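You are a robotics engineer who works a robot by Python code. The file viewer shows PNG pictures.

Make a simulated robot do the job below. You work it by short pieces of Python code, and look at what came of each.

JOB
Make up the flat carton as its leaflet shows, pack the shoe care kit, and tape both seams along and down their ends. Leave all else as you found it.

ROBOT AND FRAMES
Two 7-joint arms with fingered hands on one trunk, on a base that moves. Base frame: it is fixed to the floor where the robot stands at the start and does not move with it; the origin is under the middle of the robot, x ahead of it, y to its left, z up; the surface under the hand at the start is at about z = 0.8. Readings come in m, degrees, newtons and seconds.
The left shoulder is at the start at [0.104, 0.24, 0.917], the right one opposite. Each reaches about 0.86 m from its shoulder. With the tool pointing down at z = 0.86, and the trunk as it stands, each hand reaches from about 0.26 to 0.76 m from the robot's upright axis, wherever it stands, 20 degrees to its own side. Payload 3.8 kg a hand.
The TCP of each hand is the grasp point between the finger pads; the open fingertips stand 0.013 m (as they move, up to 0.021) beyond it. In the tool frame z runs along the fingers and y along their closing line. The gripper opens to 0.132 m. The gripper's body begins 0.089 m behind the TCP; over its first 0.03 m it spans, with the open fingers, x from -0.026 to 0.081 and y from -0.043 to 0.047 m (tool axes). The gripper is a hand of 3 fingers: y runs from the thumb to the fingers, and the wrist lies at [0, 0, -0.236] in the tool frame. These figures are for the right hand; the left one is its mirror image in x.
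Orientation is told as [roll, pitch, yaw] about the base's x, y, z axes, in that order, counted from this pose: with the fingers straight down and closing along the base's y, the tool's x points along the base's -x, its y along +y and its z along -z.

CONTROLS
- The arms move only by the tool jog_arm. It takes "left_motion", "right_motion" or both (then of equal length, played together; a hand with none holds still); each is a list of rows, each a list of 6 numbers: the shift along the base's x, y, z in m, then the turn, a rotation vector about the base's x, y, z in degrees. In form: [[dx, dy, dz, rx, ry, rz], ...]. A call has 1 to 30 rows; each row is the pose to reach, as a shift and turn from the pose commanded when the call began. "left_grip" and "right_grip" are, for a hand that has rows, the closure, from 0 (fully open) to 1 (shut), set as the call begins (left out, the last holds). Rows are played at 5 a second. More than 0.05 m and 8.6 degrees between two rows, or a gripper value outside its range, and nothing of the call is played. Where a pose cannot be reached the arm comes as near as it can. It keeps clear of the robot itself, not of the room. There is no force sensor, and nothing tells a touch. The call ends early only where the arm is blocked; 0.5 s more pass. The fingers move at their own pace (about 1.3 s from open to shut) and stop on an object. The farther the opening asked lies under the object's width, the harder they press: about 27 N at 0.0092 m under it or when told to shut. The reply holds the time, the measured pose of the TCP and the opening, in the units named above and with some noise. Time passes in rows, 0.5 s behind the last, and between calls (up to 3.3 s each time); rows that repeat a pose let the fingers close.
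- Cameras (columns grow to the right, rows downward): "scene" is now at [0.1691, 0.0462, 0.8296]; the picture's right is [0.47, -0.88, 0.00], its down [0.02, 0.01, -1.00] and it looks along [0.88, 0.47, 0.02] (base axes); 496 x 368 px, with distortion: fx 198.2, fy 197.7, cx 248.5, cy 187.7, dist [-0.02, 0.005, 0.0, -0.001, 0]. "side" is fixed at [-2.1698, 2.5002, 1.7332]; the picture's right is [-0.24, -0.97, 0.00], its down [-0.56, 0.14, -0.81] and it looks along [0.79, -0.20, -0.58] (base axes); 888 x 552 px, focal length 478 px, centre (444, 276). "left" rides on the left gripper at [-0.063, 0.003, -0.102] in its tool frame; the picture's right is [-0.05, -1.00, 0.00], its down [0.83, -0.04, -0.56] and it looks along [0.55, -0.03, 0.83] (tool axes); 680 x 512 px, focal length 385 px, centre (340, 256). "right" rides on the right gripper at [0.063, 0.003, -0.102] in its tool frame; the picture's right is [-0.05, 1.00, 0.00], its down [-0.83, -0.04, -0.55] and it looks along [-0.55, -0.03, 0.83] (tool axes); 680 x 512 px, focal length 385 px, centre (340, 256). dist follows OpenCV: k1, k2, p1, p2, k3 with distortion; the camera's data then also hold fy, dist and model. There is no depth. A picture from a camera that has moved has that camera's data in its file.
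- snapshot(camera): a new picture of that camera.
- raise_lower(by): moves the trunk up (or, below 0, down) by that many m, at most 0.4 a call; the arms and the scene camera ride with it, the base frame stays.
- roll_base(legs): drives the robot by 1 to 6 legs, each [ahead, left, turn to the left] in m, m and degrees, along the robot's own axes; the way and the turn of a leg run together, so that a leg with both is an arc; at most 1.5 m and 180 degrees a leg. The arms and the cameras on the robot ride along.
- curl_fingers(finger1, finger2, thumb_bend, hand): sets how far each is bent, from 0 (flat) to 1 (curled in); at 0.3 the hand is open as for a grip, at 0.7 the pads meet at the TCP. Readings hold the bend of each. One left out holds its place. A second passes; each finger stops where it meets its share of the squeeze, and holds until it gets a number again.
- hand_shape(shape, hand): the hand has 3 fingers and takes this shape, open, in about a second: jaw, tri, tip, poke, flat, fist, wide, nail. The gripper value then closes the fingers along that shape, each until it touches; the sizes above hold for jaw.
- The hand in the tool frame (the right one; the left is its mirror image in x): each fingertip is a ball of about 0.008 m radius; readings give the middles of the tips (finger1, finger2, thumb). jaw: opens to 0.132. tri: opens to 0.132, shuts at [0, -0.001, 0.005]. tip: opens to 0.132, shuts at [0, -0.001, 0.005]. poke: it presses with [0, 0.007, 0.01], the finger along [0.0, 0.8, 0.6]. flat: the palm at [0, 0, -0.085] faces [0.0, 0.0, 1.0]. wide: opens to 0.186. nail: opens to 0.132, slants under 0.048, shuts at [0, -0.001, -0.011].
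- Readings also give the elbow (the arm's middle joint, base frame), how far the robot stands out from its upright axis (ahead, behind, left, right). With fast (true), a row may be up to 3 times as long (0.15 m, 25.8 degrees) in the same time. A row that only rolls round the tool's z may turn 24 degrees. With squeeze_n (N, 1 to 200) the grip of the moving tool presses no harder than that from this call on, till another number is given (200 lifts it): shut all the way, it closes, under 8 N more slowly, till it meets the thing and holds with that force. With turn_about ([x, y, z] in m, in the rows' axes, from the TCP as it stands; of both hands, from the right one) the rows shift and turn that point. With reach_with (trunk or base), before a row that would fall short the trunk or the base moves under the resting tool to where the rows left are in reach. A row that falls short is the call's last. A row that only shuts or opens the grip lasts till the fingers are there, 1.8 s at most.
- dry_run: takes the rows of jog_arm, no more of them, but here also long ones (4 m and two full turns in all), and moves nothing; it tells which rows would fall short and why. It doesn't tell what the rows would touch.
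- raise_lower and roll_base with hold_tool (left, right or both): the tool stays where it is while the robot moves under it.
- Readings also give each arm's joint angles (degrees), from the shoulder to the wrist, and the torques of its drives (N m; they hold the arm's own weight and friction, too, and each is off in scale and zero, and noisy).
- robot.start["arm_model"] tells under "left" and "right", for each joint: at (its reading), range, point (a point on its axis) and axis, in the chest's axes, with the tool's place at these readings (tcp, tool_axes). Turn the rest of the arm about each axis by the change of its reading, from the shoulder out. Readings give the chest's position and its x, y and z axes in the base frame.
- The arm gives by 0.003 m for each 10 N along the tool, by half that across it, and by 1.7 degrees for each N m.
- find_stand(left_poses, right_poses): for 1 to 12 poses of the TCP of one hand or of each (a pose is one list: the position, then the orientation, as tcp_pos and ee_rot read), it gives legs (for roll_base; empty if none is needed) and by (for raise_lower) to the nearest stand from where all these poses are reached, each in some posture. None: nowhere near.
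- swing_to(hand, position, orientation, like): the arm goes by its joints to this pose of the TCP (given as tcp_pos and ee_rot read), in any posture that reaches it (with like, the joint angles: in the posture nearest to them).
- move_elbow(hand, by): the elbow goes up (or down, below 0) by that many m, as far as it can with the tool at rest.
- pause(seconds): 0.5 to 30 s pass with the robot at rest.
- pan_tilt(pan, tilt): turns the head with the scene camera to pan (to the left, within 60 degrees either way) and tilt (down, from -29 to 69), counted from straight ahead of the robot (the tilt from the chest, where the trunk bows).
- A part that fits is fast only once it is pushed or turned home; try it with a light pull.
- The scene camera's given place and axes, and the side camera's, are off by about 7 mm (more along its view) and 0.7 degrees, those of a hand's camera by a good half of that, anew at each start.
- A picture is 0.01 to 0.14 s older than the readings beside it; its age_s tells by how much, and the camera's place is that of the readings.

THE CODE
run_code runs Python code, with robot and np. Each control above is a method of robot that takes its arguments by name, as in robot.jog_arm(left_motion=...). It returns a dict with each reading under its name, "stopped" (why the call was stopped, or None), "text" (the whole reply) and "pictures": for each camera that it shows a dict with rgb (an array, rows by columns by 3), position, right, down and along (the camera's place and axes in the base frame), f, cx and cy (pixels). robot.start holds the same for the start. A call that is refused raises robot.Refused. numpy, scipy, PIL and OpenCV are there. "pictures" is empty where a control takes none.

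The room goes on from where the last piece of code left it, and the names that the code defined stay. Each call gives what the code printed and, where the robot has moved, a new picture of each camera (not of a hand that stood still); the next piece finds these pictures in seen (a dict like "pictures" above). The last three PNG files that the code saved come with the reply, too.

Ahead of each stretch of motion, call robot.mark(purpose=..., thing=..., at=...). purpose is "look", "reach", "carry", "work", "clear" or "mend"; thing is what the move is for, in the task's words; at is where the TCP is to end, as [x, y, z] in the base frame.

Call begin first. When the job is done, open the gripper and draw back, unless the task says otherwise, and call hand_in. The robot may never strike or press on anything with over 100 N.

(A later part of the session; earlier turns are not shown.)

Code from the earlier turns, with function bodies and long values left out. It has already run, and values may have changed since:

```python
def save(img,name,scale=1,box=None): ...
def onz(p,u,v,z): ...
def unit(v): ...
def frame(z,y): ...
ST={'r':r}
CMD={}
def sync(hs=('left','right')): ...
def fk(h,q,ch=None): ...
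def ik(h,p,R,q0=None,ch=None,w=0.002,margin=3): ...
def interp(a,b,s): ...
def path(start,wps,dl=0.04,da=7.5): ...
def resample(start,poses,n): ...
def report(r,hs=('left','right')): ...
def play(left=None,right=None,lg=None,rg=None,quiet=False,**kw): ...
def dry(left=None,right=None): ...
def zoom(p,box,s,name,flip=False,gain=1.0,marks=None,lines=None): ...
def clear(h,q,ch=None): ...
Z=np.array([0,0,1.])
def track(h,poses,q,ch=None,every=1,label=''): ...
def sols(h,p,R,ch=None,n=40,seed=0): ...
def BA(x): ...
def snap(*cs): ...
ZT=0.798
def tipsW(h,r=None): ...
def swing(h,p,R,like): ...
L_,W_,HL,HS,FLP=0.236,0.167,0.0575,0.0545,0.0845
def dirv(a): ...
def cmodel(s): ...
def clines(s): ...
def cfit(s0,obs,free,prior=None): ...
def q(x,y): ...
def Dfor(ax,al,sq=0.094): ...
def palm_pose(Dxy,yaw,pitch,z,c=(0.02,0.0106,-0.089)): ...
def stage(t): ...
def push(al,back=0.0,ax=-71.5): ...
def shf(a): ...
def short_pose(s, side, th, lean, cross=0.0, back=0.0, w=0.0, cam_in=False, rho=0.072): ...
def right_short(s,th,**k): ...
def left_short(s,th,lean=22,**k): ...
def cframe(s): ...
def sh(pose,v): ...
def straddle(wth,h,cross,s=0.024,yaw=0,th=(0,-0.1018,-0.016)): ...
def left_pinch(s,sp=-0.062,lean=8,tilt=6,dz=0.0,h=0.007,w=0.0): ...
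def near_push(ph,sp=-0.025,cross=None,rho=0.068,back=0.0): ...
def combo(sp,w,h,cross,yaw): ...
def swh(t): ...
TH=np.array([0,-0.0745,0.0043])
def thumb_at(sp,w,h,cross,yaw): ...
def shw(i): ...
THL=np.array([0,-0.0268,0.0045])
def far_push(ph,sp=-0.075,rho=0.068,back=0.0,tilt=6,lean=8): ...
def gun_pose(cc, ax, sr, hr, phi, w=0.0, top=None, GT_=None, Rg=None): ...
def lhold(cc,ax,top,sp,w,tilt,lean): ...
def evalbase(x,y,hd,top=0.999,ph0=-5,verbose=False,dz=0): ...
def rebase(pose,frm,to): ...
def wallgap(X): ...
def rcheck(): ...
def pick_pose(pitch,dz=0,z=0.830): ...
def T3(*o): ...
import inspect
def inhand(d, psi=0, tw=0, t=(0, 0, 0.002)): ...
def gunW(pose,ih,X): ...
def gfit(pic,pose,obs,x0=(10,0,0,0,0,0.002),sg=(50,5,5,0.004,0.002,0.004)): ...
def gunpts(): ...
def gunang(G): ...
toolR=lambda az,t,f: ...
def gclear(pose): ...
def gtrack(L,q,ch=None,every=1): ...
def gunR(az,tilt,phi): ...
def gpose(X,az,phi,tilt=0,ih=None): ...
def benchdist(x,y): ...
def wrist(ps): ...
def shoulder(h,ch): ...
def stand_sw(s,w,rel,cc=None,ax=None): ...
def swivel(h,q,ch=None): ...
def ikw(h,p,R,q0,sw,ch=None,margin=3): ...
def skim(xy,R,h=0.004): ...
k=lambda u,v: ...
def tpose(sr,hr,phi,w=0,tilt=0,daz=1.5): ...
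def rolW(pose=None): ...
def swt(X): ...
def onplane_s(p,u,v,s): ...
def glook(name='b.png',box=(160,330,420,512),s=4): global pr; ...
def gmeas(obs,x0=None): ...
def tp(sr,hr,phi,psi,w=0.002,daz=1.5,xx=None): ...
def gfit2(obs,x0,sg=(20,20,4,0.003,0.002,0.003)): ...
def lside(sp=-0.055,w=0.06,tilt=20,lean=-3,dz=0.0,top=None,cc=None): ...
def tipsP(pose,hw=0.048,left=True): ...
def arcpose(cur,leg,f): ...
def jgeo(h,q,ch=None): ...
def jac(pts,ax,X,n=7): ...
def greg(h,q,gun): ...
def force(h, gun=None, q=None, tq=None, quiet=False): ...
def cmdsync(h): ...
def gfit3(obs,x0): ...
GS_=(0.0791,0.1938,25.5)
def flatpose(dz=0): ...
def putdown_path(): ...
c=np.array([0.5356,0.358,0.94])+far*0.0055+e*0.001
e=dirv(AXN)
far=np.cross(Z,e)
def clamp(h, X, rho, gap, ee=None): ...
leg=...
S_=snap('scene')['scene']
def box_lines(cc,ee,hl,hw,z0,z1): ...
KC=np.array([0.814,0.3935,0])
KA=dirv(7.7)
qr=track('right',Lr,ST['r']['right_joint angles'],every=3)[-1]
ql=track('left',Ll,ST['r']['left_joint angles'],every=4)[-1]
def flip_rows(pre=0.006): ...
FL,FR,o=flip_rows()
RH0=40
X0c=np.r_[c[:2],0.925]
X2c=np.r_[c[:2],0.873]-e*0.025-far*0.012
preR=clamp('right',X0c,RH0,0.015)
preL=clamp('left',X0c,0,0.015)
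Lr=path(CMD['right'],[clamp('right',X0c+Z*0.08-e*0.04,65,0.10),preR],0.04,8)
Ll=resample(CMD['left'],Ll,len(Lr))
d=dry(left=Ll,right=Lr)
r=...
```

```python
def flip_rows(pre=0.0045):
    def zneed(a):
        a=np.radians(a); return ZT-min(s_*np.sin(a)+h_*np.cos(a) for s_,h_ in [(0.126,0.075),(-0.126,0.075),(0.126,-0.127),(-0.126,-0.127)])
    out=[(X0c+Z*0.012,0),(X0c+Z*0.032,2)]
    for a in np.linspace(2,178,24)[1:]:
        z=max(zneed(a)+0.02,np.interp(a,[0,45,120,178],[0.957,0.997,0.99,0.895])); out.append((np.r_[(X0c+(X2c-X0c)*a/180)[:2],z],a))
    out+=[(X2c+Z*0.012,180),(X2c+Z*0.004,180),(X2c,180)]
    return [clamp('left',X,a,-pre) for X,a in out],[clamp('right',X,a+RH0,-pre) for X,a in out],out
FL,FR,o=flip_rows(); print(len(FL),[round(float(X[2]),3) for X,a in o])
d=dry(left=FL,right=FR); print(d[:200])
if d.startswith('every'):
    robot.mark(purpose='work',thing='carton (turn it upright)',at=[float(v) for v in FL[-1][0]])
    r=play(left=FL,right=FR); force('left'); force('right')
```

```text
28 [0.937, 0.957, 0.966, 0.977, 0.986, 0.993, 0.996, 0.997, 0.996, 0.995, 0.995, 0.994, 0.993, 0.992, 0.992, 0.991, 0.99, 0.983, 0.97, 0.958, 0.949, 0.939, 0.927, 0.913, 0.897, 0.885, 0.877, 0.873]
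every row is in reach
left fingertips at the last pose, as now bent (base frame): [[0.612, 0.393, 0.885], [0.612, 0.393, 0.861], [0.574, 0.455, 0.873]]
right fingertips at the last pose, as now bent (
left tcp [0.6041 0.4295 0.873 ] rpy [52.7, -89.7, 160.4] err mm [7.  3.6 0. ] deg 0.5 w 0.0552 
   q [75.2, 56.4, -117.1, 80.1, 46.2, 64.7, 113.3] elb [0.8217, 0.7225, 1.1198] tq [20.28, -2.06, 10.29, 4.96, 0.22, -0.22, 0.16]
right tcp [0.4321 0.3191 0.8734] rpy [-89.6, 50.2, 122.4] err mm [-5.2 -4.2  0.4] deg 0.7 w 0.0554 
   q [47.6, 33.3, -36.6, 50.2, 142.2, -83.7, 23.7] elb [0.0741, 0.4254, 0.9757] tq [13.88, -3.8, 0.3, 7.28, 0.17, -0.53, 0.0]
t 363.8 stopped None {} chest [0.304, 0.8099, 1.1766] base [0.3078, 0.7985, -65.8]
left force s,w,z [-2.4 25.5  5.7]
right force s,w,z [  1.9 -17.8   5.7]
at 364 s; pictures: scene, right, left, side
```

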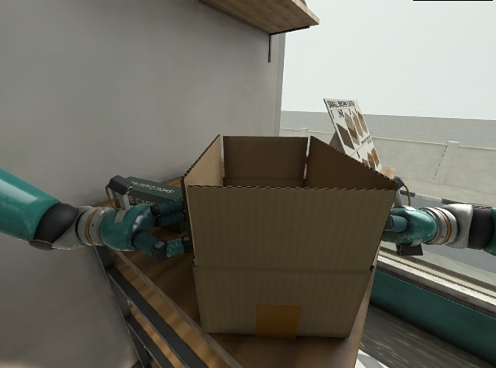

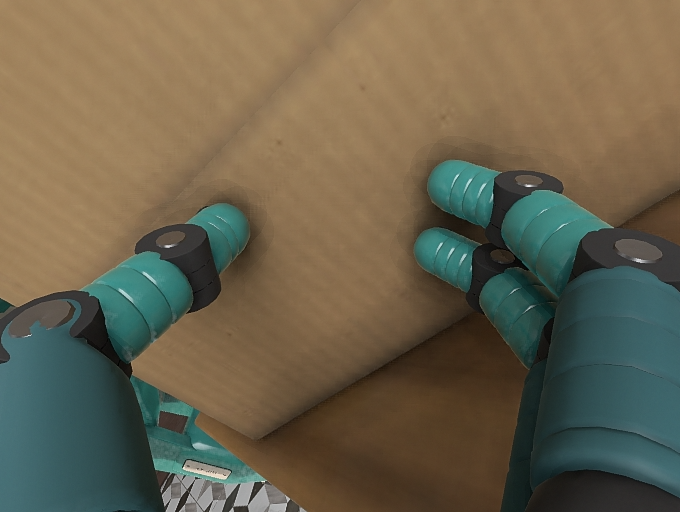

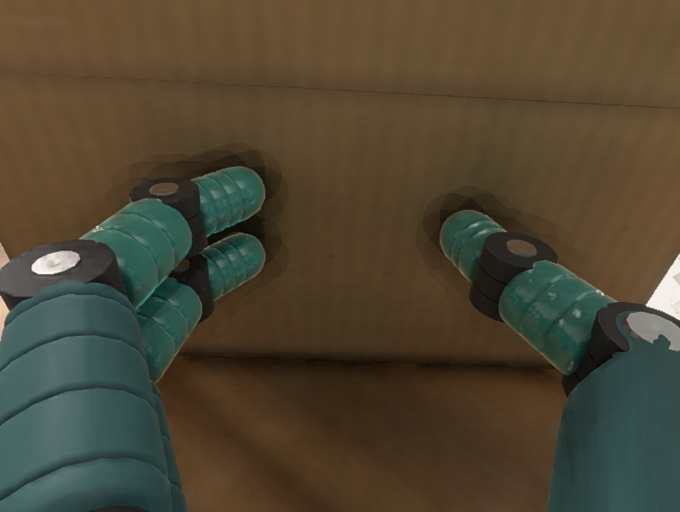

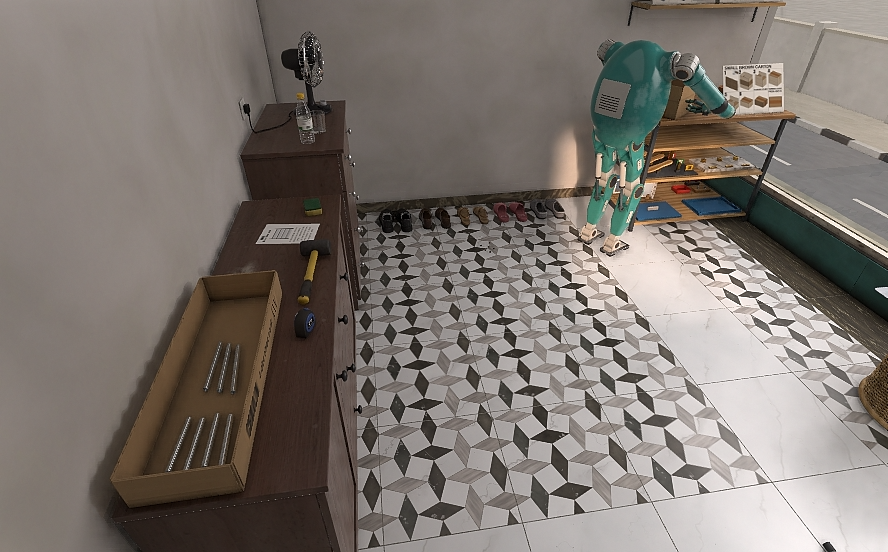

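```python
c=np.r_[X2c[:2],0.857]; print(c)
for nm,sg in(('cam -x',1),('cam +x',-1)):
    Rk=frame(-Z,np.cross(-Z,KA*sg)); Rc_=frame(-Z,np.cross(-Z,e*sg))
    print(nm)
    for ps in((KC+Z*0.854,Rk),(np.r_[c[:2],1.09],Rc_),(np.r_[c[:2],0.862],Rc_)):
        last=None
        for s_ in sols('left',*ps,n=16):
            if s_[5]>0 and (last is None or np.abs(s_-last).max()>15): print('   ',np.round(s_),np.round(fk('left',s_)[2][3],2),clear('left',s_)); last=s_
        print()
```

```text
[0.5172 0.3746 0.857 ]
cam -x
    [ 77.  -6.  68.  64. 128. 101. 132.] [0.58 0.58 1.05] {'leaf': 0.375, 'shelf': 0.205, 'table': 0.107}
    [  75.   50.  -64.   64.  -98.   84. -169.] [0.8  0.69 1.13] {'leaf': 0.375, 'shelf': 0.193, 'table': 0.107}
    [  84.   53.  -84.   64.  -85.   74. -169.] [0.8  0.68 1.17] {'leaf': 0.375, 'shelf': 0.175, 'table': 0.107}

    [ 98.  30. -51.  81. -91. 112. 169.] [0.7  0.59 1.22] {'leaf': 0.287, 'shelf': 0.112, 'table': 0.343}
    [112.  38. -75.  81. -74.  95. 167.] [0.7  0.61 1.29] {'leaf': 0.287, 'shelf': 0.086, 'table': 0.343}
    [123.  39. -92.  81. -62.  84. 162.] [0.69 0.62 1.34] {'leaf': 0.287, 'shelf': 0.094, 'table': 0.343}
    [ 152.   22. -144.   80.  -11.   62.  131.] [0.55 0.65 1.44] {'leaf': 0.287, 'shelf': 0.181, 'table': 0.343}

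    [  63.   14.  -37.   83. -134.  112.  155.] [0.65 0.63 1.01] {'leaf': 0.261, 'shelf': 0.292, 'table': 0.115}
    [ 86.  30. -76.  83. -98.  84. 169.] [0.71 0.6  1.14] {'leaf': 0.261, 'shelf': 0.192, 'table': 0.115}
    [100.  31. -96.  83. -82.  68. 169.] [0.7  0.59 1.21] {'leaf': 0.261, 'shelf': 0.133, 'table': 0.115}
    [ 129.   13. -144.   83.  -22.   37.  140.] [0.57 0.57 1.32] {'leaf': 0.261, 'shelf': 0.165, 'table': 0.115}

cam +x
    [ 64.   5.  34.  63. 161. 112. -32.] [0.64 0.62 1.01] {'leaf': 0.384, 'shelf': 0.205, 'table': 0.107}
    [  61.   36.  -23.   63. -132.  103.    2.] [0.76 0.68 1.04] {'leaf': 0.384, 'shelf': 0.205, 'table': 0.107}
    [  70.   47.  -51.   63. -107.   90.    9.] [0.8  0.69 1.1 ] {'leaf': 0.384, 'shelf': 0.202, 'table': 0.107}
    [ 82.  53. -79.  64. -88.  76.  11.] [0.8  0.68 1.16] {'leaf': 0.384, 'shelf': 0.179, 'table': 0.107}

    [ 98.  30. -51.  81. -91. 112. -11.] [0.7  0.59 1.22] {'leaf': 0.263, 'shelf': 0.112, 'table': 0.343}
    [111.  37. -74.  81. -74.  96. -13.] [0.7  0.61 1.29] {'leaf': 0.263, 'shelf': 0.087, 'table': 0.343}
    [ 151.   23. -142.   80.  -13.   62.  -47.] [0.56 0.65 1.44] {'leaf': 0.263, 'shelf': 0.178, 'table': 0.343}

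    [  63.   14.  -37.   83. -134.  112.  -25.] [0.65 0.63 1.01] {'leaf': 0.235, 'shelf': 0.292, 'table': 0.115}
    [  74.   24.  -56.   83. -114.   98.  -15.] [0.7  0.61 1.07] {'leaf': 0.235, 'shelf': 0.252, 'table': 0.115}
    [ 92.  31. -84.  84. -92.  78. -10.] [0.71 0.59 1.16] {'leaf': 0.235, 'shelf': 0.167, 'table': 0.115}
    [ 103.   31. -100.   83.  -79.   65.  -11.] [0.69 0.58 1.22] {'leaf': 0.235, 'shelf': 0.125, 'table': 0.115}
    [ 129.   13. -144.   83.  -22.   37.  -40.] [0.57 0.57 1.32] {'leaf': 0.235, 'shelf': 0.165, 'table': 0.115}

at 364 s; pictures: none, as the robot has not moved
```

```python
Rk=frame(-Z,np.cross(-Z,-KA)); hovK=(KC+Z*0.97,Rk)
a=clamp('left',X2c,180,0.02)
mid1=clamp('left',X2c+Z*0.10-e*0.01,130,0.07)
mid2=(np.array([0.73,0.44,1.02]),interp(mid1,hovK,0.5)[1])
Ll=[clamp('left',X2c,180,0.003),a]+path(a,[mid1,mid2,hovK],0.04,8.3)
ql=track('left',Ll,ST['r']['left_joint angles'],every=3)
b=clamp('right',X2c,220,0.03)
parkR=rebase((np.array([0.50,0.13,1.14]),frame(-Z*np.cos(0.25)+far*np.sin(0.25),far)),GS_,ST['r']['robot x, y, heading'])
Lr=[clamp('right',X2c,220,0.003),b]+path(b,[clamp('right',X2c+Z*0.10-e*0.03,200,0.09),parkR],0.04,8.3)
qr=track('right',Lr,ST['r']['right_joint angles'],every=3); print(len(Ll),len(Lr))
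```

```text
0 [  75.   56. -117.   80.   46.   65.  114.] 0.0 0.0 {'leaf': 0.429, 'shelf': 0.282, 'table': 0.026} elb [0.82 0.73 1.12]
 3 [  76.   63. -116.   84.   42.   65.  102.] 0.0 0.0 {'leaf': 0.451, 'shelf': 0.289, 'table': 0.055} elb [0.84 0.75 1.14]
 6 [  78.   71. -113.   91.   38.   64.   86.] 0.0 0.0 {'leaf': 0.462, 'shelf': 0.3, 'table': 0.097} elb [0.85 0.79 1.17]
 9 [  81.   74. -111.   88.   29.   68.   76.] 0.0 0.0 {'leaf': 0.463, 'shelf': 0.284, 'table': 0.133} elb [0.85 0.79 1.19]
 12 [  87.   66. -111.   69.   15.   85.   73.] 0.0 0.0 {'leaf': 0.441, 'shelf': 0.23, 'table': 0.161} elb [0.84 0.74 1.19]
 15 [  92.   57. -111.   50.    3.  100.   64.] 0.0 0.0 {'leaf': 0.421, 'shelf': 0.173, 'table': 0.194} elb [0.81 0.69 1.2 ]
 18 [  97.   48. -112.   34.  -10.  111.   48.] 0.0 0.0 {'leaf': 0.405, 'shelf': 0.12, 'table': 0.23} elb [0.78 0.65 1.21]
 21 [ 103.   41. -126.   27.  -14.  109.   25.] 0.0 0.0 {'leaf': 0.392, 'shelf': 0.091, 'table': 0.235} elb [0.74 0.62 1.22]
 24 [ 110.   44. -129.   42.  -26.   93.   10.] 0.0 0.0 {'leaf': 0.384, 'shelf': 0.06, 'table': 0.235} elb [0.75 0.63 1.27]
 27 [ 117.   50. -131.   61.  -39.   72.    2.] 0.0 0.0 {'leaf': 0.384, 'shelf': 0.046, 'table': 0.227} elb [0.76 0.66 1.31]
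 28 [ 119.   52. -132.   67.  -44.   64.    1.] 0.0 0.0 {'leaf': 0.387, 'shelf': 0.048, 'table': 0.223} elb [0.76 0.67 1.32]
 0 [ 48.  33. -37.  49. 142. -85.  23.] 0.0 0.0 {'leaf': 0.143, 'shelf': 0.544, 'table': 0.026} elb [0.08 0.43 0.98]
 3 [ 45.  42. -32.  58. 144. -87.  20.] 0.0 0.0 {'leaf': 0.173, 'shelf': 0.548, 'table': 0.151} elb [0.03 0.42 0.99]
 6 [ 43.  53. -26.  75. 142. -84.  20.] 0.0 0.0 {'leaf': 0.229, 'shelf': 0.535, 'table': 1.0} elb [-0.03  0.42  1.03]
 9 [ 46.  69. -26.  95. 132. -78.  31.] 0.0 0.0 {'leaf': 0.291, 'shelf': 0.504, 'table': 1.0} elb [-0.08  0.42  1.1 ]
 12 [ 56.  80. -27. 110. 121. -81.  44.] 0.0 0.0 {'leaf': 0.35, 'shelf': 0.483, 'table': 1.0} elb [-0.1   0.42  1.17]
 15 [ 71.  83. -29. 123. 111. -93.  57.] 0.0 0.0 {'leaf': 0.406, 'shelf': 0.471, 'table': 1.0} elb [-0.09  0.42  1.22]
 17 [  83.   81.  -32.  129.  106. -105.   64.] 0.0 0.0 {'leaf': 0.44, 'shelf': 0.468, 'table': 1.0} elb [-0.07  0.41  1.25]
29 18
at 364 s; pictures: none, as the robot has not moved
```

```python
hovK=(KC+Z*0.95,Rk)
lift=clamp('left',X2c+Z*0.07-e*0.005,170,0.05)
q1_=track('left',path(a,[lift],0.04,8),ST['r']['left_joint angles'],every=9)[-1]
qt=ik('left',*hovK,[92,55,-88,66,-78,76,10])[0]; print(np.round(qt))
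for f in np.linspace(0,1,8):
    q_=q1_+(qt-q1_)*f; p,R,pts=fk('left',q_); print(np.round(p,3),'w',round((p-c)@far,3),np.round(R[:,2],2),clear('left',q_))
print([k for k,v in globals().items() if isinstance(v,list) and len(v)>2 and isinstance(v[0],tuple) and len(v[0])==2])
print(TH,THL,FLP,L_,W_,HL,HS); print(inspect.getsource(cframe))
```

```text
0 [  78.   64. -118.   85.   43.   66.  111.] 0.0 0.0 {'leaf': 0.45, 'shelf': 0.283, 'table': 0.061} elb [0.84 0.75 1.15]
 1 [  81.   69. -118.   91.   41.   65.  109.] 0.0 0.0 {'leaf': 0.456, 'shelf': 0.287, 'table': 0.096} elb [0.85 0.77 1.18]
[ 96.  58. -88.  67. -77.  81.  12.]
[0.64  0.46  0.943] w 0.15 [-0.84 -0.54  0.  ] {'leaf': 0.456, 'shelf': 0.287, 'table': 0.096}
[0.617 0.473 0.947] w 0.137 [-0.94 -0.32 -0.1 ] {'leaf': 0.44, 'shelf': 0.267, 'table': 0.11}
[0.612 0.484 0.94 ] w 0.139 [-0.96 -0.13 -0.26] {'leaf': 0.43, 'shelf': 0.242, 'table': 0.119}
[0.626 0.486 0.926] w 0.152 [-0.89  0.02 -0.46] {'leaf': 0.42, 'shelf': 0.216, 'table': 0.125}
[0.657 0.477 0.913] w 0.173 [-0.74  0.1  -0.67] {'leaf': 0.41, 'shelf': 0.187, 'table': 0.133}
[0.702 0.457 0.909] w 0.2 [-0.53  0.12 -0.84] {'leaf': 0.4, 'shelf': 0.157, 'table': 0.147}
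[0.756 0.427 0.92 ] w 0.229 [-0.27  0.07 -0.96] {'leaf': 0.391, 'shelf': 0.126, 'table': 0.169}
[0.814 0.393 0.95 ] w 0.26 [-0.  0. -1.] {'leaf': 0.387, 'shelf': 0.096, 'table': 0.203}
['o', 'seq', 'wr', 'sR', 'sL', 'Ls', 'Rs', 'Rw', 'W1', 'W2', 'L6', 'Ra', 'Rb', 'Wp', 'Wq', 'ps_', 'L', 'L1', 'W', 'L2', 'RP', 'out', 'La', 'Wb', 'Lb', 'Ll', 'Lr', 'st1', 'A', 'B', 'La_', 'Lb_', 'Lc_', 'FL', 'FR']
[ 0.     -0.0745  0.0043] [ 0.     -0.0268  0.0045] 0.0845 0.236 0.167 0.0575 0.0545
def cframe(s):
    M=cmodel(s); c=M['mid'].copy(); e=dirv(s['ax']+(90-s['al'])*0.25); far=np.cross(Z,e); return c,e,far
at 364 s; pictures: none, as the robot has not moved
```

```python
c0=np.array([0.5354,0.3605,0.9975]); e0=dirv(-58.3); f0=np.cross(Z,e0); B0=np.array([e0,f0,Z])
for nm in ['wr','sR','sL','Ls','Rs','Rw','W1','L6','Ra','Rb','Wq','ps_']:
    v=globals()[nm]
    try:
        print(nm,len(v))
        for p,R in (v if len(v)<9 else [v[0],v[len(v)//3],v[2*len(v)//3],v[-1]]): print('    ',np.round(B0@(p-c0),3),'z',np.round(B0@R[:,2],2),'y',np.round(B0@R[:,1],2))
    except Exception as ex: print(nm,'-')
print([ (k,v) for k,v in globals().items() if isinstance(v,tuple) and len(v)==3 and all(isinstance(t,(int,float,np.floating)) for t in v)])
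```

```text
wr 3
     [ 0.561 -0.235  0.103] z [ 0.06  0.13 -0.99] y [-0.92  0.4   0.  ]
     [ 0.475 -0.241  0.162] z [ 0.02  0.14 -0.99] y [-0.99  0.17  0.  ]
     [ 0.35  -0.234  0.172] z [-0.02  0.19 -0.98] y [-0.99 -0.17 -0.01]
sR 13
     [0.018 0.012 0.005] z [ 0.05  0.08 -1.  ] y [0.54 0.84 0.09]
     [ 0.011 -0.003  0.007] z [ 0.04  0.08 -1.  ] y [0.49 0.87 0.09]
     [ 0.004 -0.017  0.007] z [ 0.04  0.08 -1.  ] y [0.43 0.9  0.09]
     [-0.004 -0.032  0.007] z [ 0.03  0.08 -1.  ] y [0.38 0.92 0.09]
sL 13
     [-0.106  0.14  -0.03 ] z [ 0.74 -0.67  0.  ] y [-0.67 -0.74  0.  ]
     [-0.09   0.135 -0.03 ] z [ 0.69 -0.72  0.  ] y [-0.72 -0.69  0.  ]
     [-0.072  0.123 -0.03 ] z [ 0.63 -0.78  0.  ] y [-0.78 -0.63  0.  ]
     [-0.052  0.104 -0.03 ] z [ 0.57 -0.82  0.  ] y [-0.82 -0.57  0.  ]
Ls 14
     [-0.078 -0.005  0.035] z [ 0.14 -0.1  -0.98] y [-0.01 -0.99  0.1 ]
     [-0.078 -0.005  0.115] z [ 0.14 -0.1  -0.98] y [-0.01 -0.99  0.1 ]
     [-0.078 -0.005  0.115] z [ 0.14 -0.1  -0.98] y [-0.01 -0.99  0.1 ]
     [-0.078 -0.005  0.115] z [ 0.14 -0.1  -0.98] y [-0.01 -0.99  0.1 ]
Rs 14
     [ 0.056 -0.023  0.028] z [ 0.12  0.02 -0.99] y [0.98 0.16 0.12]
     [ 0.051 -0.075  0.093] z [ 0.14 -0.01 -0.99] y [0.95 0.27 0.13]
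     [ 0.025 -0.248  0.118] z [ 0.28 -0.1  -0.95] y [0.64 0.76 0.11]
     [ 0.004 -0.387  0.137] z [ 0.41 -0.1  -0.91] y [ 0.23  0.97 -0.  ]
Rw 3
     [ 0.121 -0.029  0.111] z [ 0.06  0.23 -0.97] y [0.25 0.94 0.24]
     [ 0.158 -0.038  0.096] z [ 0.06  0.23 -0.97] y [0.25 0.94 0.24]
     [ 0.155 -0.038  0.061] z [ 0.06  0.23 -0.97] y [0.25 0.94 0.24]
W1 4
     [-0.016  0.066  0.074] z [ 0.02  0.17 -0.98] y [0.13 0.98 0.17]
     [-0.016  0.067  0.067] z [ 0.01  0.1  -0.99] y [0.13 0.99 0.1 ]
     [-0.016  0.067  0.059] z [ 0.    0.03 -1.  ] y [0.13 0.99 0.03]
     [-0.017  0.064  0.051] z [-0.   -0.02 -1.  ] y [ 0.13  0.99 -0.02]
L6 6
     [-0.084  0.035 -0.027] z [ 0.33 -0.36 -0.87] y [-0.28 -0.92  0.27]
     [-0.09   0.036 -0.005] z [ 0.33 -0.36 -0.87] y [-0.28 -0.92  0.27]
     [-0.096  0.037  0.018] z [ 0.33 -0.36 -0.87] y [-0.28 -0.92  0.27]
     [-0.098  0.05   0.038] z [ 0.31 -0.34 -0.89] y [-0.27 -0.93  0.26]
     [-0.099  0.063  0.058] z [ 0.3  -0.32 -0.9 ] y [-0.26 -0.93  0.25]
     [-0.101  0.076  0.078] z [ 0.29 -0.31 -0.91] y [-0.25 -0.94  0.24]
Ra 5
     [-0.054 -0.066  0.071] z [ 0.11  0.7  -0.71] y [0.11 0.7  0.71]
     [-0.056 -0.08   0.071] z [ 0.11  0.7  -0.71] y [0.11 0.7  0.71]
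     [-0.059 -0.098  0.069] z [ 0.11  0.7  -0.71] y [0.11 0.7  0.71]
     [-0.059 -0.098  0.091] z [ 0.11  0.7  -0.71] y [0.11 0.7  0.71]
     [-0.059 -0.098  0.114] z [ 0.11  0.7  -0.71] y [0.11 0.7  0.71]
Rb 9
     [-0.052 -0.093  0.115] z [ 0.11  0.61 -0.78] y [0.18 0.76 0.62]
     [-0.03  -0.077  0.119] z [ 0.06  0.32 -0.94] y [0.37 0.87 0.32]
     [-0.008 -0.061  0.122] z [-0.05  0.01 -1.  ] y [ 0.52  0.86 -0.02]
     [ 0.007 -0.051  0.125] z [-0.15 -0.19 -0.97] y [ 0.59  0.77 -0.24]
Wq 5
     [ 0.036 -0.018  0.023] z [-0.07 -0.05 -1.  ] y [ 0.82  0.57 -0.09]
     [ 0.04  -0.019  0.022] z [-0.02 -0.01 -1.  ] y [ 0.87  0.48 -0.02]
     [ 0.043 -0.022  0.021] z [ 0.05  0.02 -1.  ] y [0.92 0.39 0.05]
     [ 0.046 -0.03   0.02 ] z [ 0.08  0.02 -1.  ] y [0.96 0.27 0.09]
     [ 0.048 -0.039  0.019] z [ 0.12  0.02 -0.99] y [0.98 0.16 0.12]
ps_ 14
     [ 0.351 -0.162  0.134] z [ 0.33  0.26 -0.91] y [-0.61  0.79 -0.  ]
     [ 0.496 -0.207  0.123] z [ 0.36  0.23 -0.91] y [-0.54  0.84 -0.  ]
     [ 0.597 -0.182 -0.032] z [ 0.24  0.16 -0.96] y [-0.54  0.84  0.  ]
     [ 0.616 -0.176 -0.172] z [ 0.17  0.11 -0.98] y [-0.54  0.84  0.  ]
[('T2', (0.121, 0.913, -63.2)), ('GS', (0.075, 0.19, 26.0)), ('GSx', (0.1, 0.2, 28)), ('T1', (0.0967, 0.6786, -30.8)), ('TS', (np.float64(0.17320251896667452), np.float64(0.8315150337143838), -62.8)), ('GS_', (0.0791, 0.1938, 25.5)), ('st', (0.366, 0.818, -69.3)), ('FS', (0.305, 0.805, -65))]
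at 364 s; pictures: none, as the robot has not moved
```

```python
hovK=(KC+Z*0.975,Rk)
lift=clamp('left',X2c+Z*0.12-e*0.005,160,0.055)
parkR=rebase((np.array([0.56,0.14,1.12]),frame(-Z*np.cos(0.25)+far*np.sin(0.25),far)),GS_,ST['r']['robot x, y, heading'])
Lr=[clamp('right',X2c,220,0.003),b]+path(b,[clamp('right',X2c+Z*0.10-e*0.03,200,0.09),parkR],0.04,8.3)
Ll=[clamp('left',X2c,180,0.003),a]+resample(a,[lift],6); Ll+=[Ll[-1]]*(len(Lr)-len(Ll))
d=dry(left=Ll,right=Lr); print(d[:20],len(Lr))
if d.startswith('every'):
    robot.mark(purpose='clear',thing='carton',at=[float(v) for v in lift[0]])
    r=play(left=Ll,right=Lr,lg=0.5,rg=0.97)
    q1_=np.array(r['left_joint angles']); qt=ik('left',*hovK,[96,58,-88,66,-77,81,12])[0]
    for f in np.linspace(0,1,6):
        q_=q1_+(qt-q1_)*f; p,R,pts=fk('left',q_); print(np.round(p,3),'w',round((p-c)@far,3),clear('left',q_))
```

```text
every row is in reac 18
left tcp [0.6462 0.4618 0.9933] rpy [89.7, -70.3, 123.3] err mm [ 1.7 -0.5  0.3] deg 0.4 w 0.0938 
   q [86.1, 76.0, -116.2, 96.8, 38.8, 61.7, 104.4] elb [0.8526, 0.796, 1.2109] tq [16.78, 3.63, 7.54, 0.41, 0.28, 0.62, 0.06]
right tcp [0.2434 0.3182 1.1212] rpy [14.2, -0.2, -148.6] err mm [ 0.3 -0.7  1.2] deg 0.2 w 0.006 
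   q [80.2, 78.5, -36.6, 119.9, 97.8, -103.2, 54.2] elb [-0.0599, 0.3984, 1.2335] tq [10.5, 5.38, 5.51, -1.97, -0.19, 0.08, -0.02]
t 367.9 stopped None {} chest [0.3039, 0.8099, 1.1769] base [0.3078, 0.7986, -65.8]
[0.645 0.462 0.994] w 0.155 {'leaf': 0.451, 'shelf': 0.274, 'table': 0.147}
[0.619 0.478 0.988] w 0.142 {'leaf': 0.432, 'shelf': 0.239, 'table': 0.159}
[0.629 0.483 0.965] w 0.153 {'leaf': 0.418, 'shelf': 0.198, 'table': 0.163}
[0.671 0.469 0.945] w 0.181 {'leaf': 0.404, 'shelf': 0.155, 'table': 0.17}
[0.737 0.436 0.944] w 0.218 {'leaf': 0.391, 'shelf': 0.115, 'table': 0.19}
[0.814 0.393 0.975] w 0.26 {'leaf': 0.387, 'shelf': 0.076, 'table': 0.228}
at 368 s; pictures: scene, right, left, side
```

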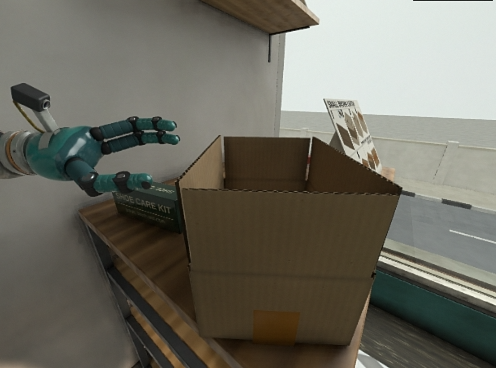

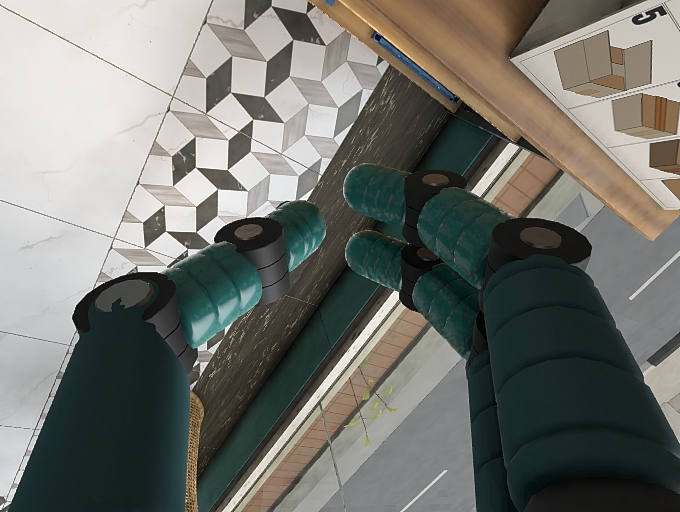

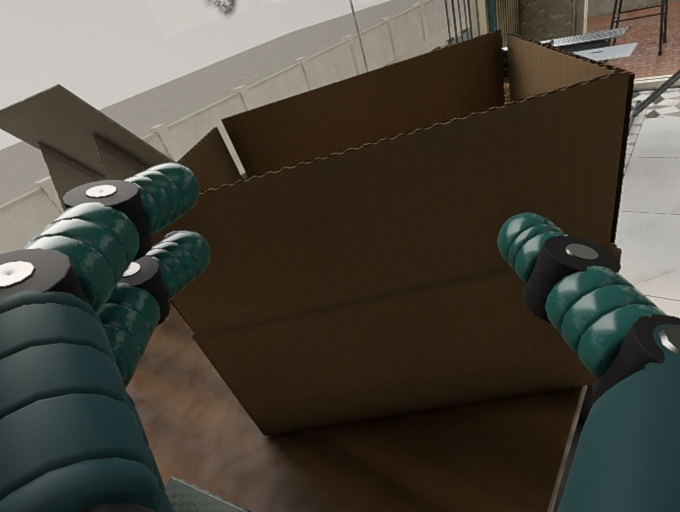

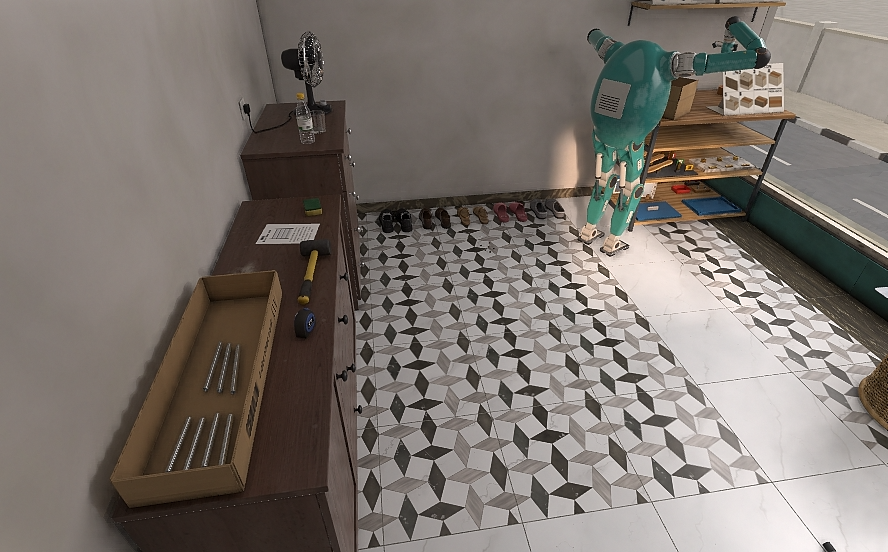

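```python
PA=snap()
robot.mark(purpose='reach',thing='shoe care kit',at=[float(v) for v in KC+Z*0.854])
r=swing('left',*hovK,qt); print(clear('left',r['left_joint angles']))
PB=snap('left'); zoom(PB['left'],(0,0,680,512),1.5,'a.png',gain=1.4,lines=box_lines(KC,KA,0.101,0.0275,0.798,0.876))
```

```text
left tcp [0.8151 0.393  0.9758] rpy [0.0, 0.0, 7.7] err mm [ 1.1 -0.5  0.8] deg 0.0 w 0.0937 
   q [98.1, 58.7, -87.6, 67.7, -76.5, 83.2, 11.6] elb [0.8043, 0.6913, 1.2422] tq [21.75, 2.81, 7.88, -1.17, -0.06, -0.16, 0.12]
t 371.4 stopped None {} chest [0.3056, 0.8093, 1.1763] base [0.3078, 0.7986, -65.8]
{'leaf': 0.388, 'shelf': 0.076, 'table': 0.228}
at 371 s; pictures: scene, left, side, a.png
```

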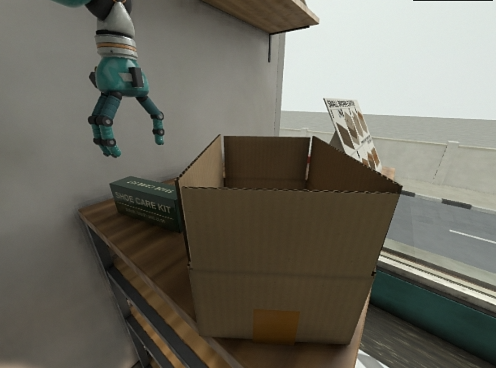

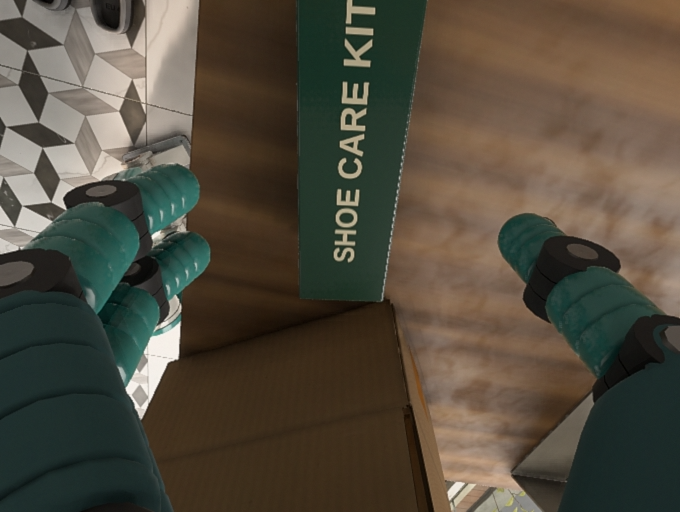

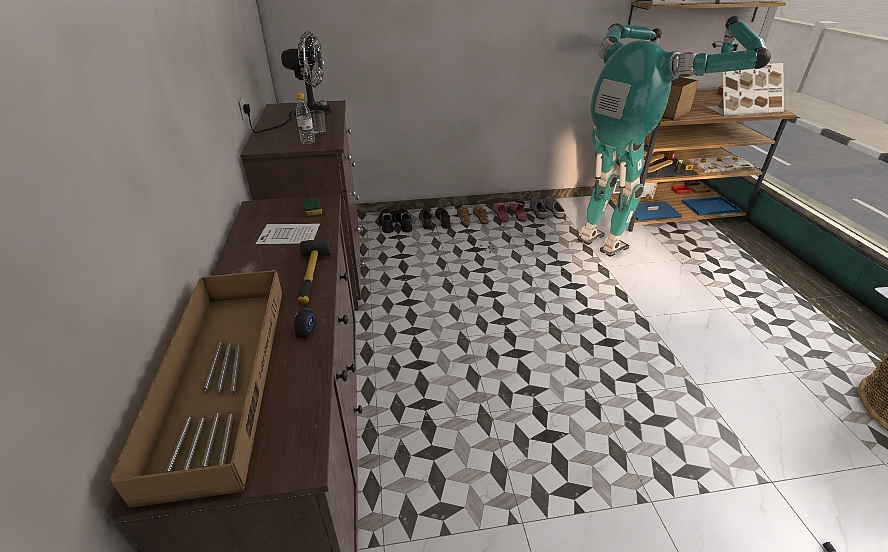

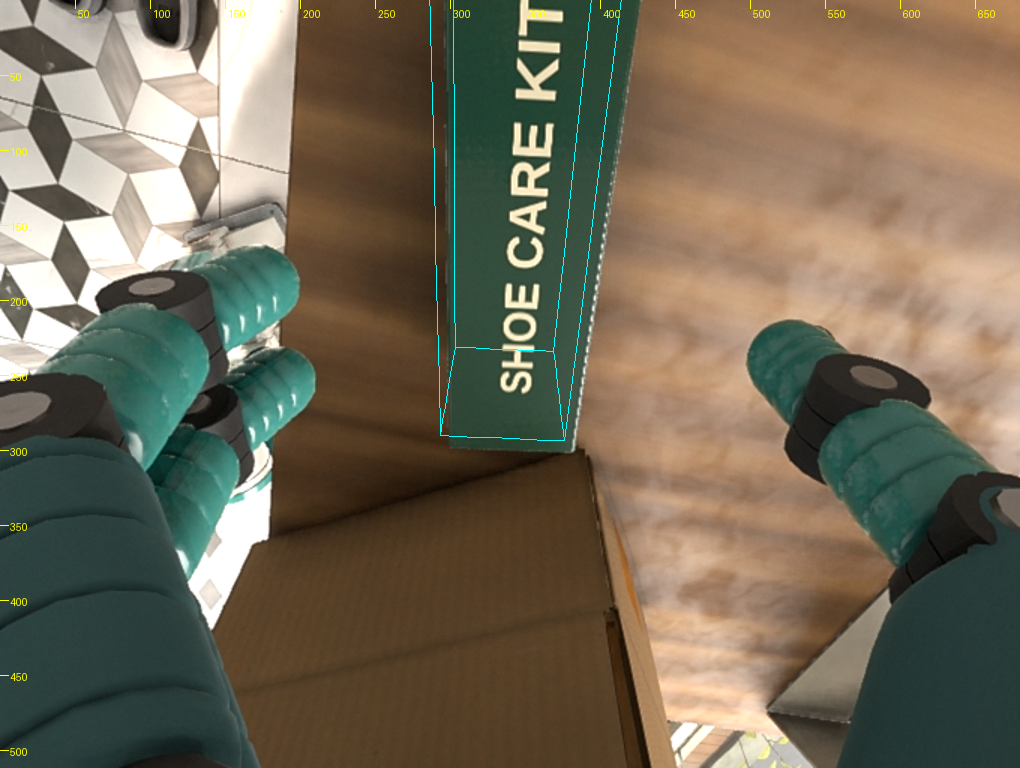

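```python
Lc=PB['left']; k0,k1,k2,k3=[onz(Lc,*uv,0.876) for uv in[(299.5,298),(383,301),(297,1),(427,1)]]
KA=unit((k2+k3)/2-(k0+k1)/2); KE=(k0+k1)/2; KC=KE+KA*0.101; KC[2]=0; print(KC,np.degrees(np.arctan2(KA[1],KA[0])),np.linalg.norm(k1-k0),np.linalg.norm(k3-k2))
L_=0.2395; W_=0.170
C3=dict(x=0.38,y=0.425,z=0.8575,ax=-57.3,al=92.4,nt=4,ft=2,lt=0,rt=0,nb=-90,fb=-90,lb=-90,rb=-90)
S_=PA['scene']; La1=PA['left']
obs=[(S_,'lte0',(183,189)),(S_,'lte1',(401,193)),(S_,'fte1',(178,180)),(S_,'fte0',(220,134)),(S_,'rte1',(224,137)),(S_,'rte0',(310,136)),(S_,'nte1',(313,137)),(S_,'nte0',(402,186)),(S_,'lbh0',(198,335)),(S_,'lbh1',(352,345)),
(La1,'fte1',(633,73)),(La1,'fbh0',(265,434)),(La1,'fth0',(196,335)),(Lc,'fbh0',(390,299)),(Lc,'fbh1',(167,362)),(Lc,'fth0',(405,405))]
C3=cfit(C3,obs,['x','y','ax','al','nt','ft','lt','rt']); print(cmodel(C3)['mid'])
zoom(S_,(150,110,430,360),3.5,'s.png',gain=1.4,lines=clines(C3)); zoom(La1,(0,0,680,512),1.5,'a.png',gain=1.8,lines=clines(C3))
```

```text
[0.8082 0.3876 0.    ] 7.623385813610814 0.056508677793629024 0.05621921848052493
{'x': 0.3778, 'y': 0.4401, 'z': 0.8575, 'ax': -58.3, 'al': 91.8, 'nt': -1.3, 'ft': 5.3, 'lt': -0.4, 'rt': 7.9, 'nb': -90, 'fb': -90, 'lb': -90, 'rb': -90} res [ 2.8  0.5 10.9  3.9  2.1  0.6  1.2  1.4  4.2  4.   2.   1.1  6.1  4.5  2.2  5.4]
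[0.5143 0.3806 0.8575]
at 371 s; pictures: s.png, a.png
```

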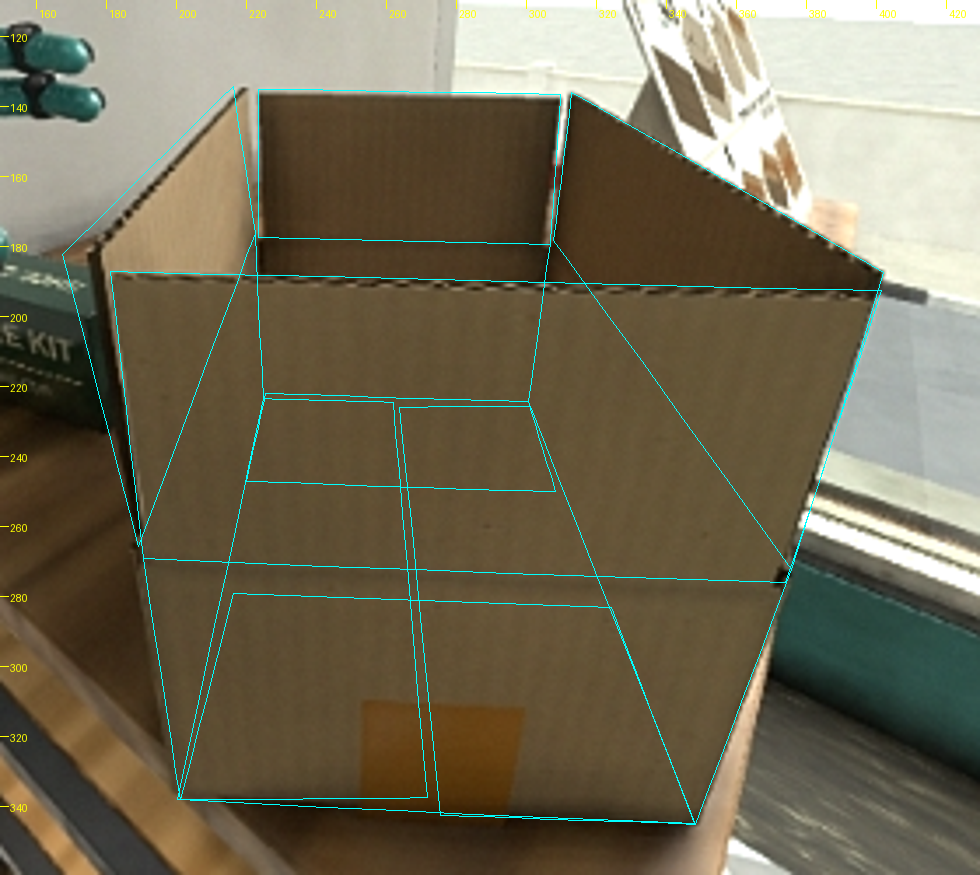

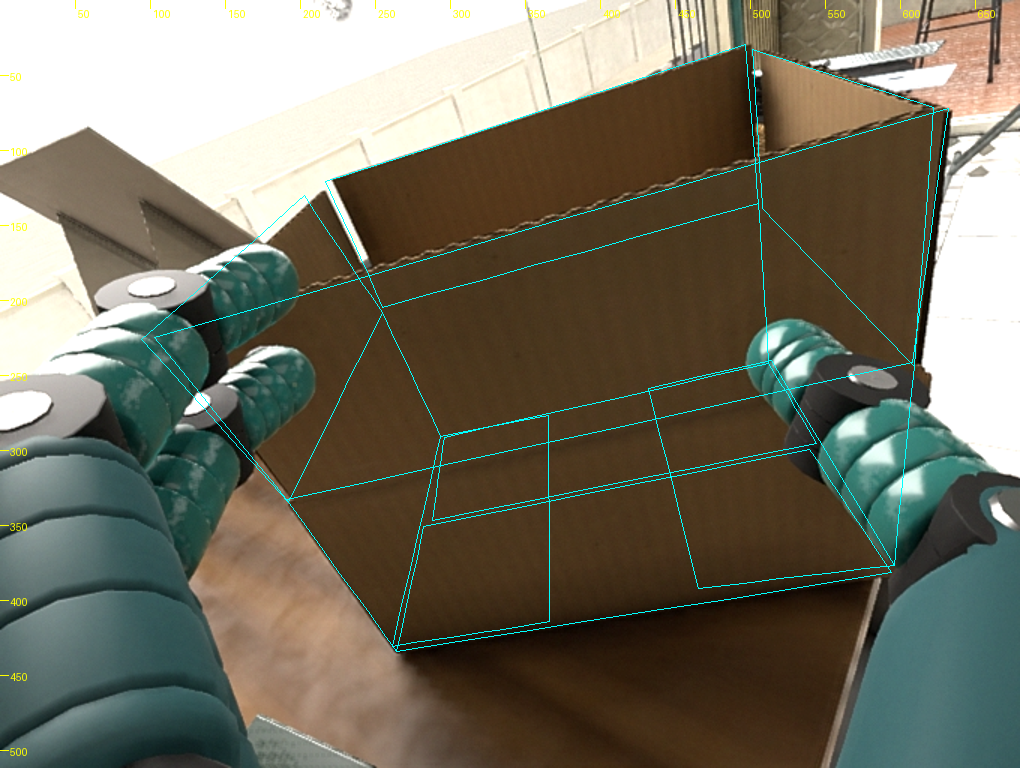

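```python
import inspect
pl=snap('left'); ps=snap('scene'); pr=snap('right')
save(pl,'l.png') if False else None
```

```text
at 371 s; pictures: none, as the robot has not moved
```

```python
P=snap()
KL=box_lines(np.r_[KC[:2],0],dirv(7.6),0.101,0.028,ZT,0.876)
zoom(P['left'],(0,0,680,512),1.5,'a.png',lines=KL+clines(C3))
zoom(P['scene'],(0,0,496,368),2,'b.png',lines=KL+clines(C3))
zoom(P['right'],(0,0,680,512),1.3,'c.png',lines=KL+clines(C3))
print(KC,KA)
```

```text
[0.8082 0.3876 0.    ] [0.9912 0.1327 0.    ]
at 371 s; pictures: a.png, b.png, c.png
```

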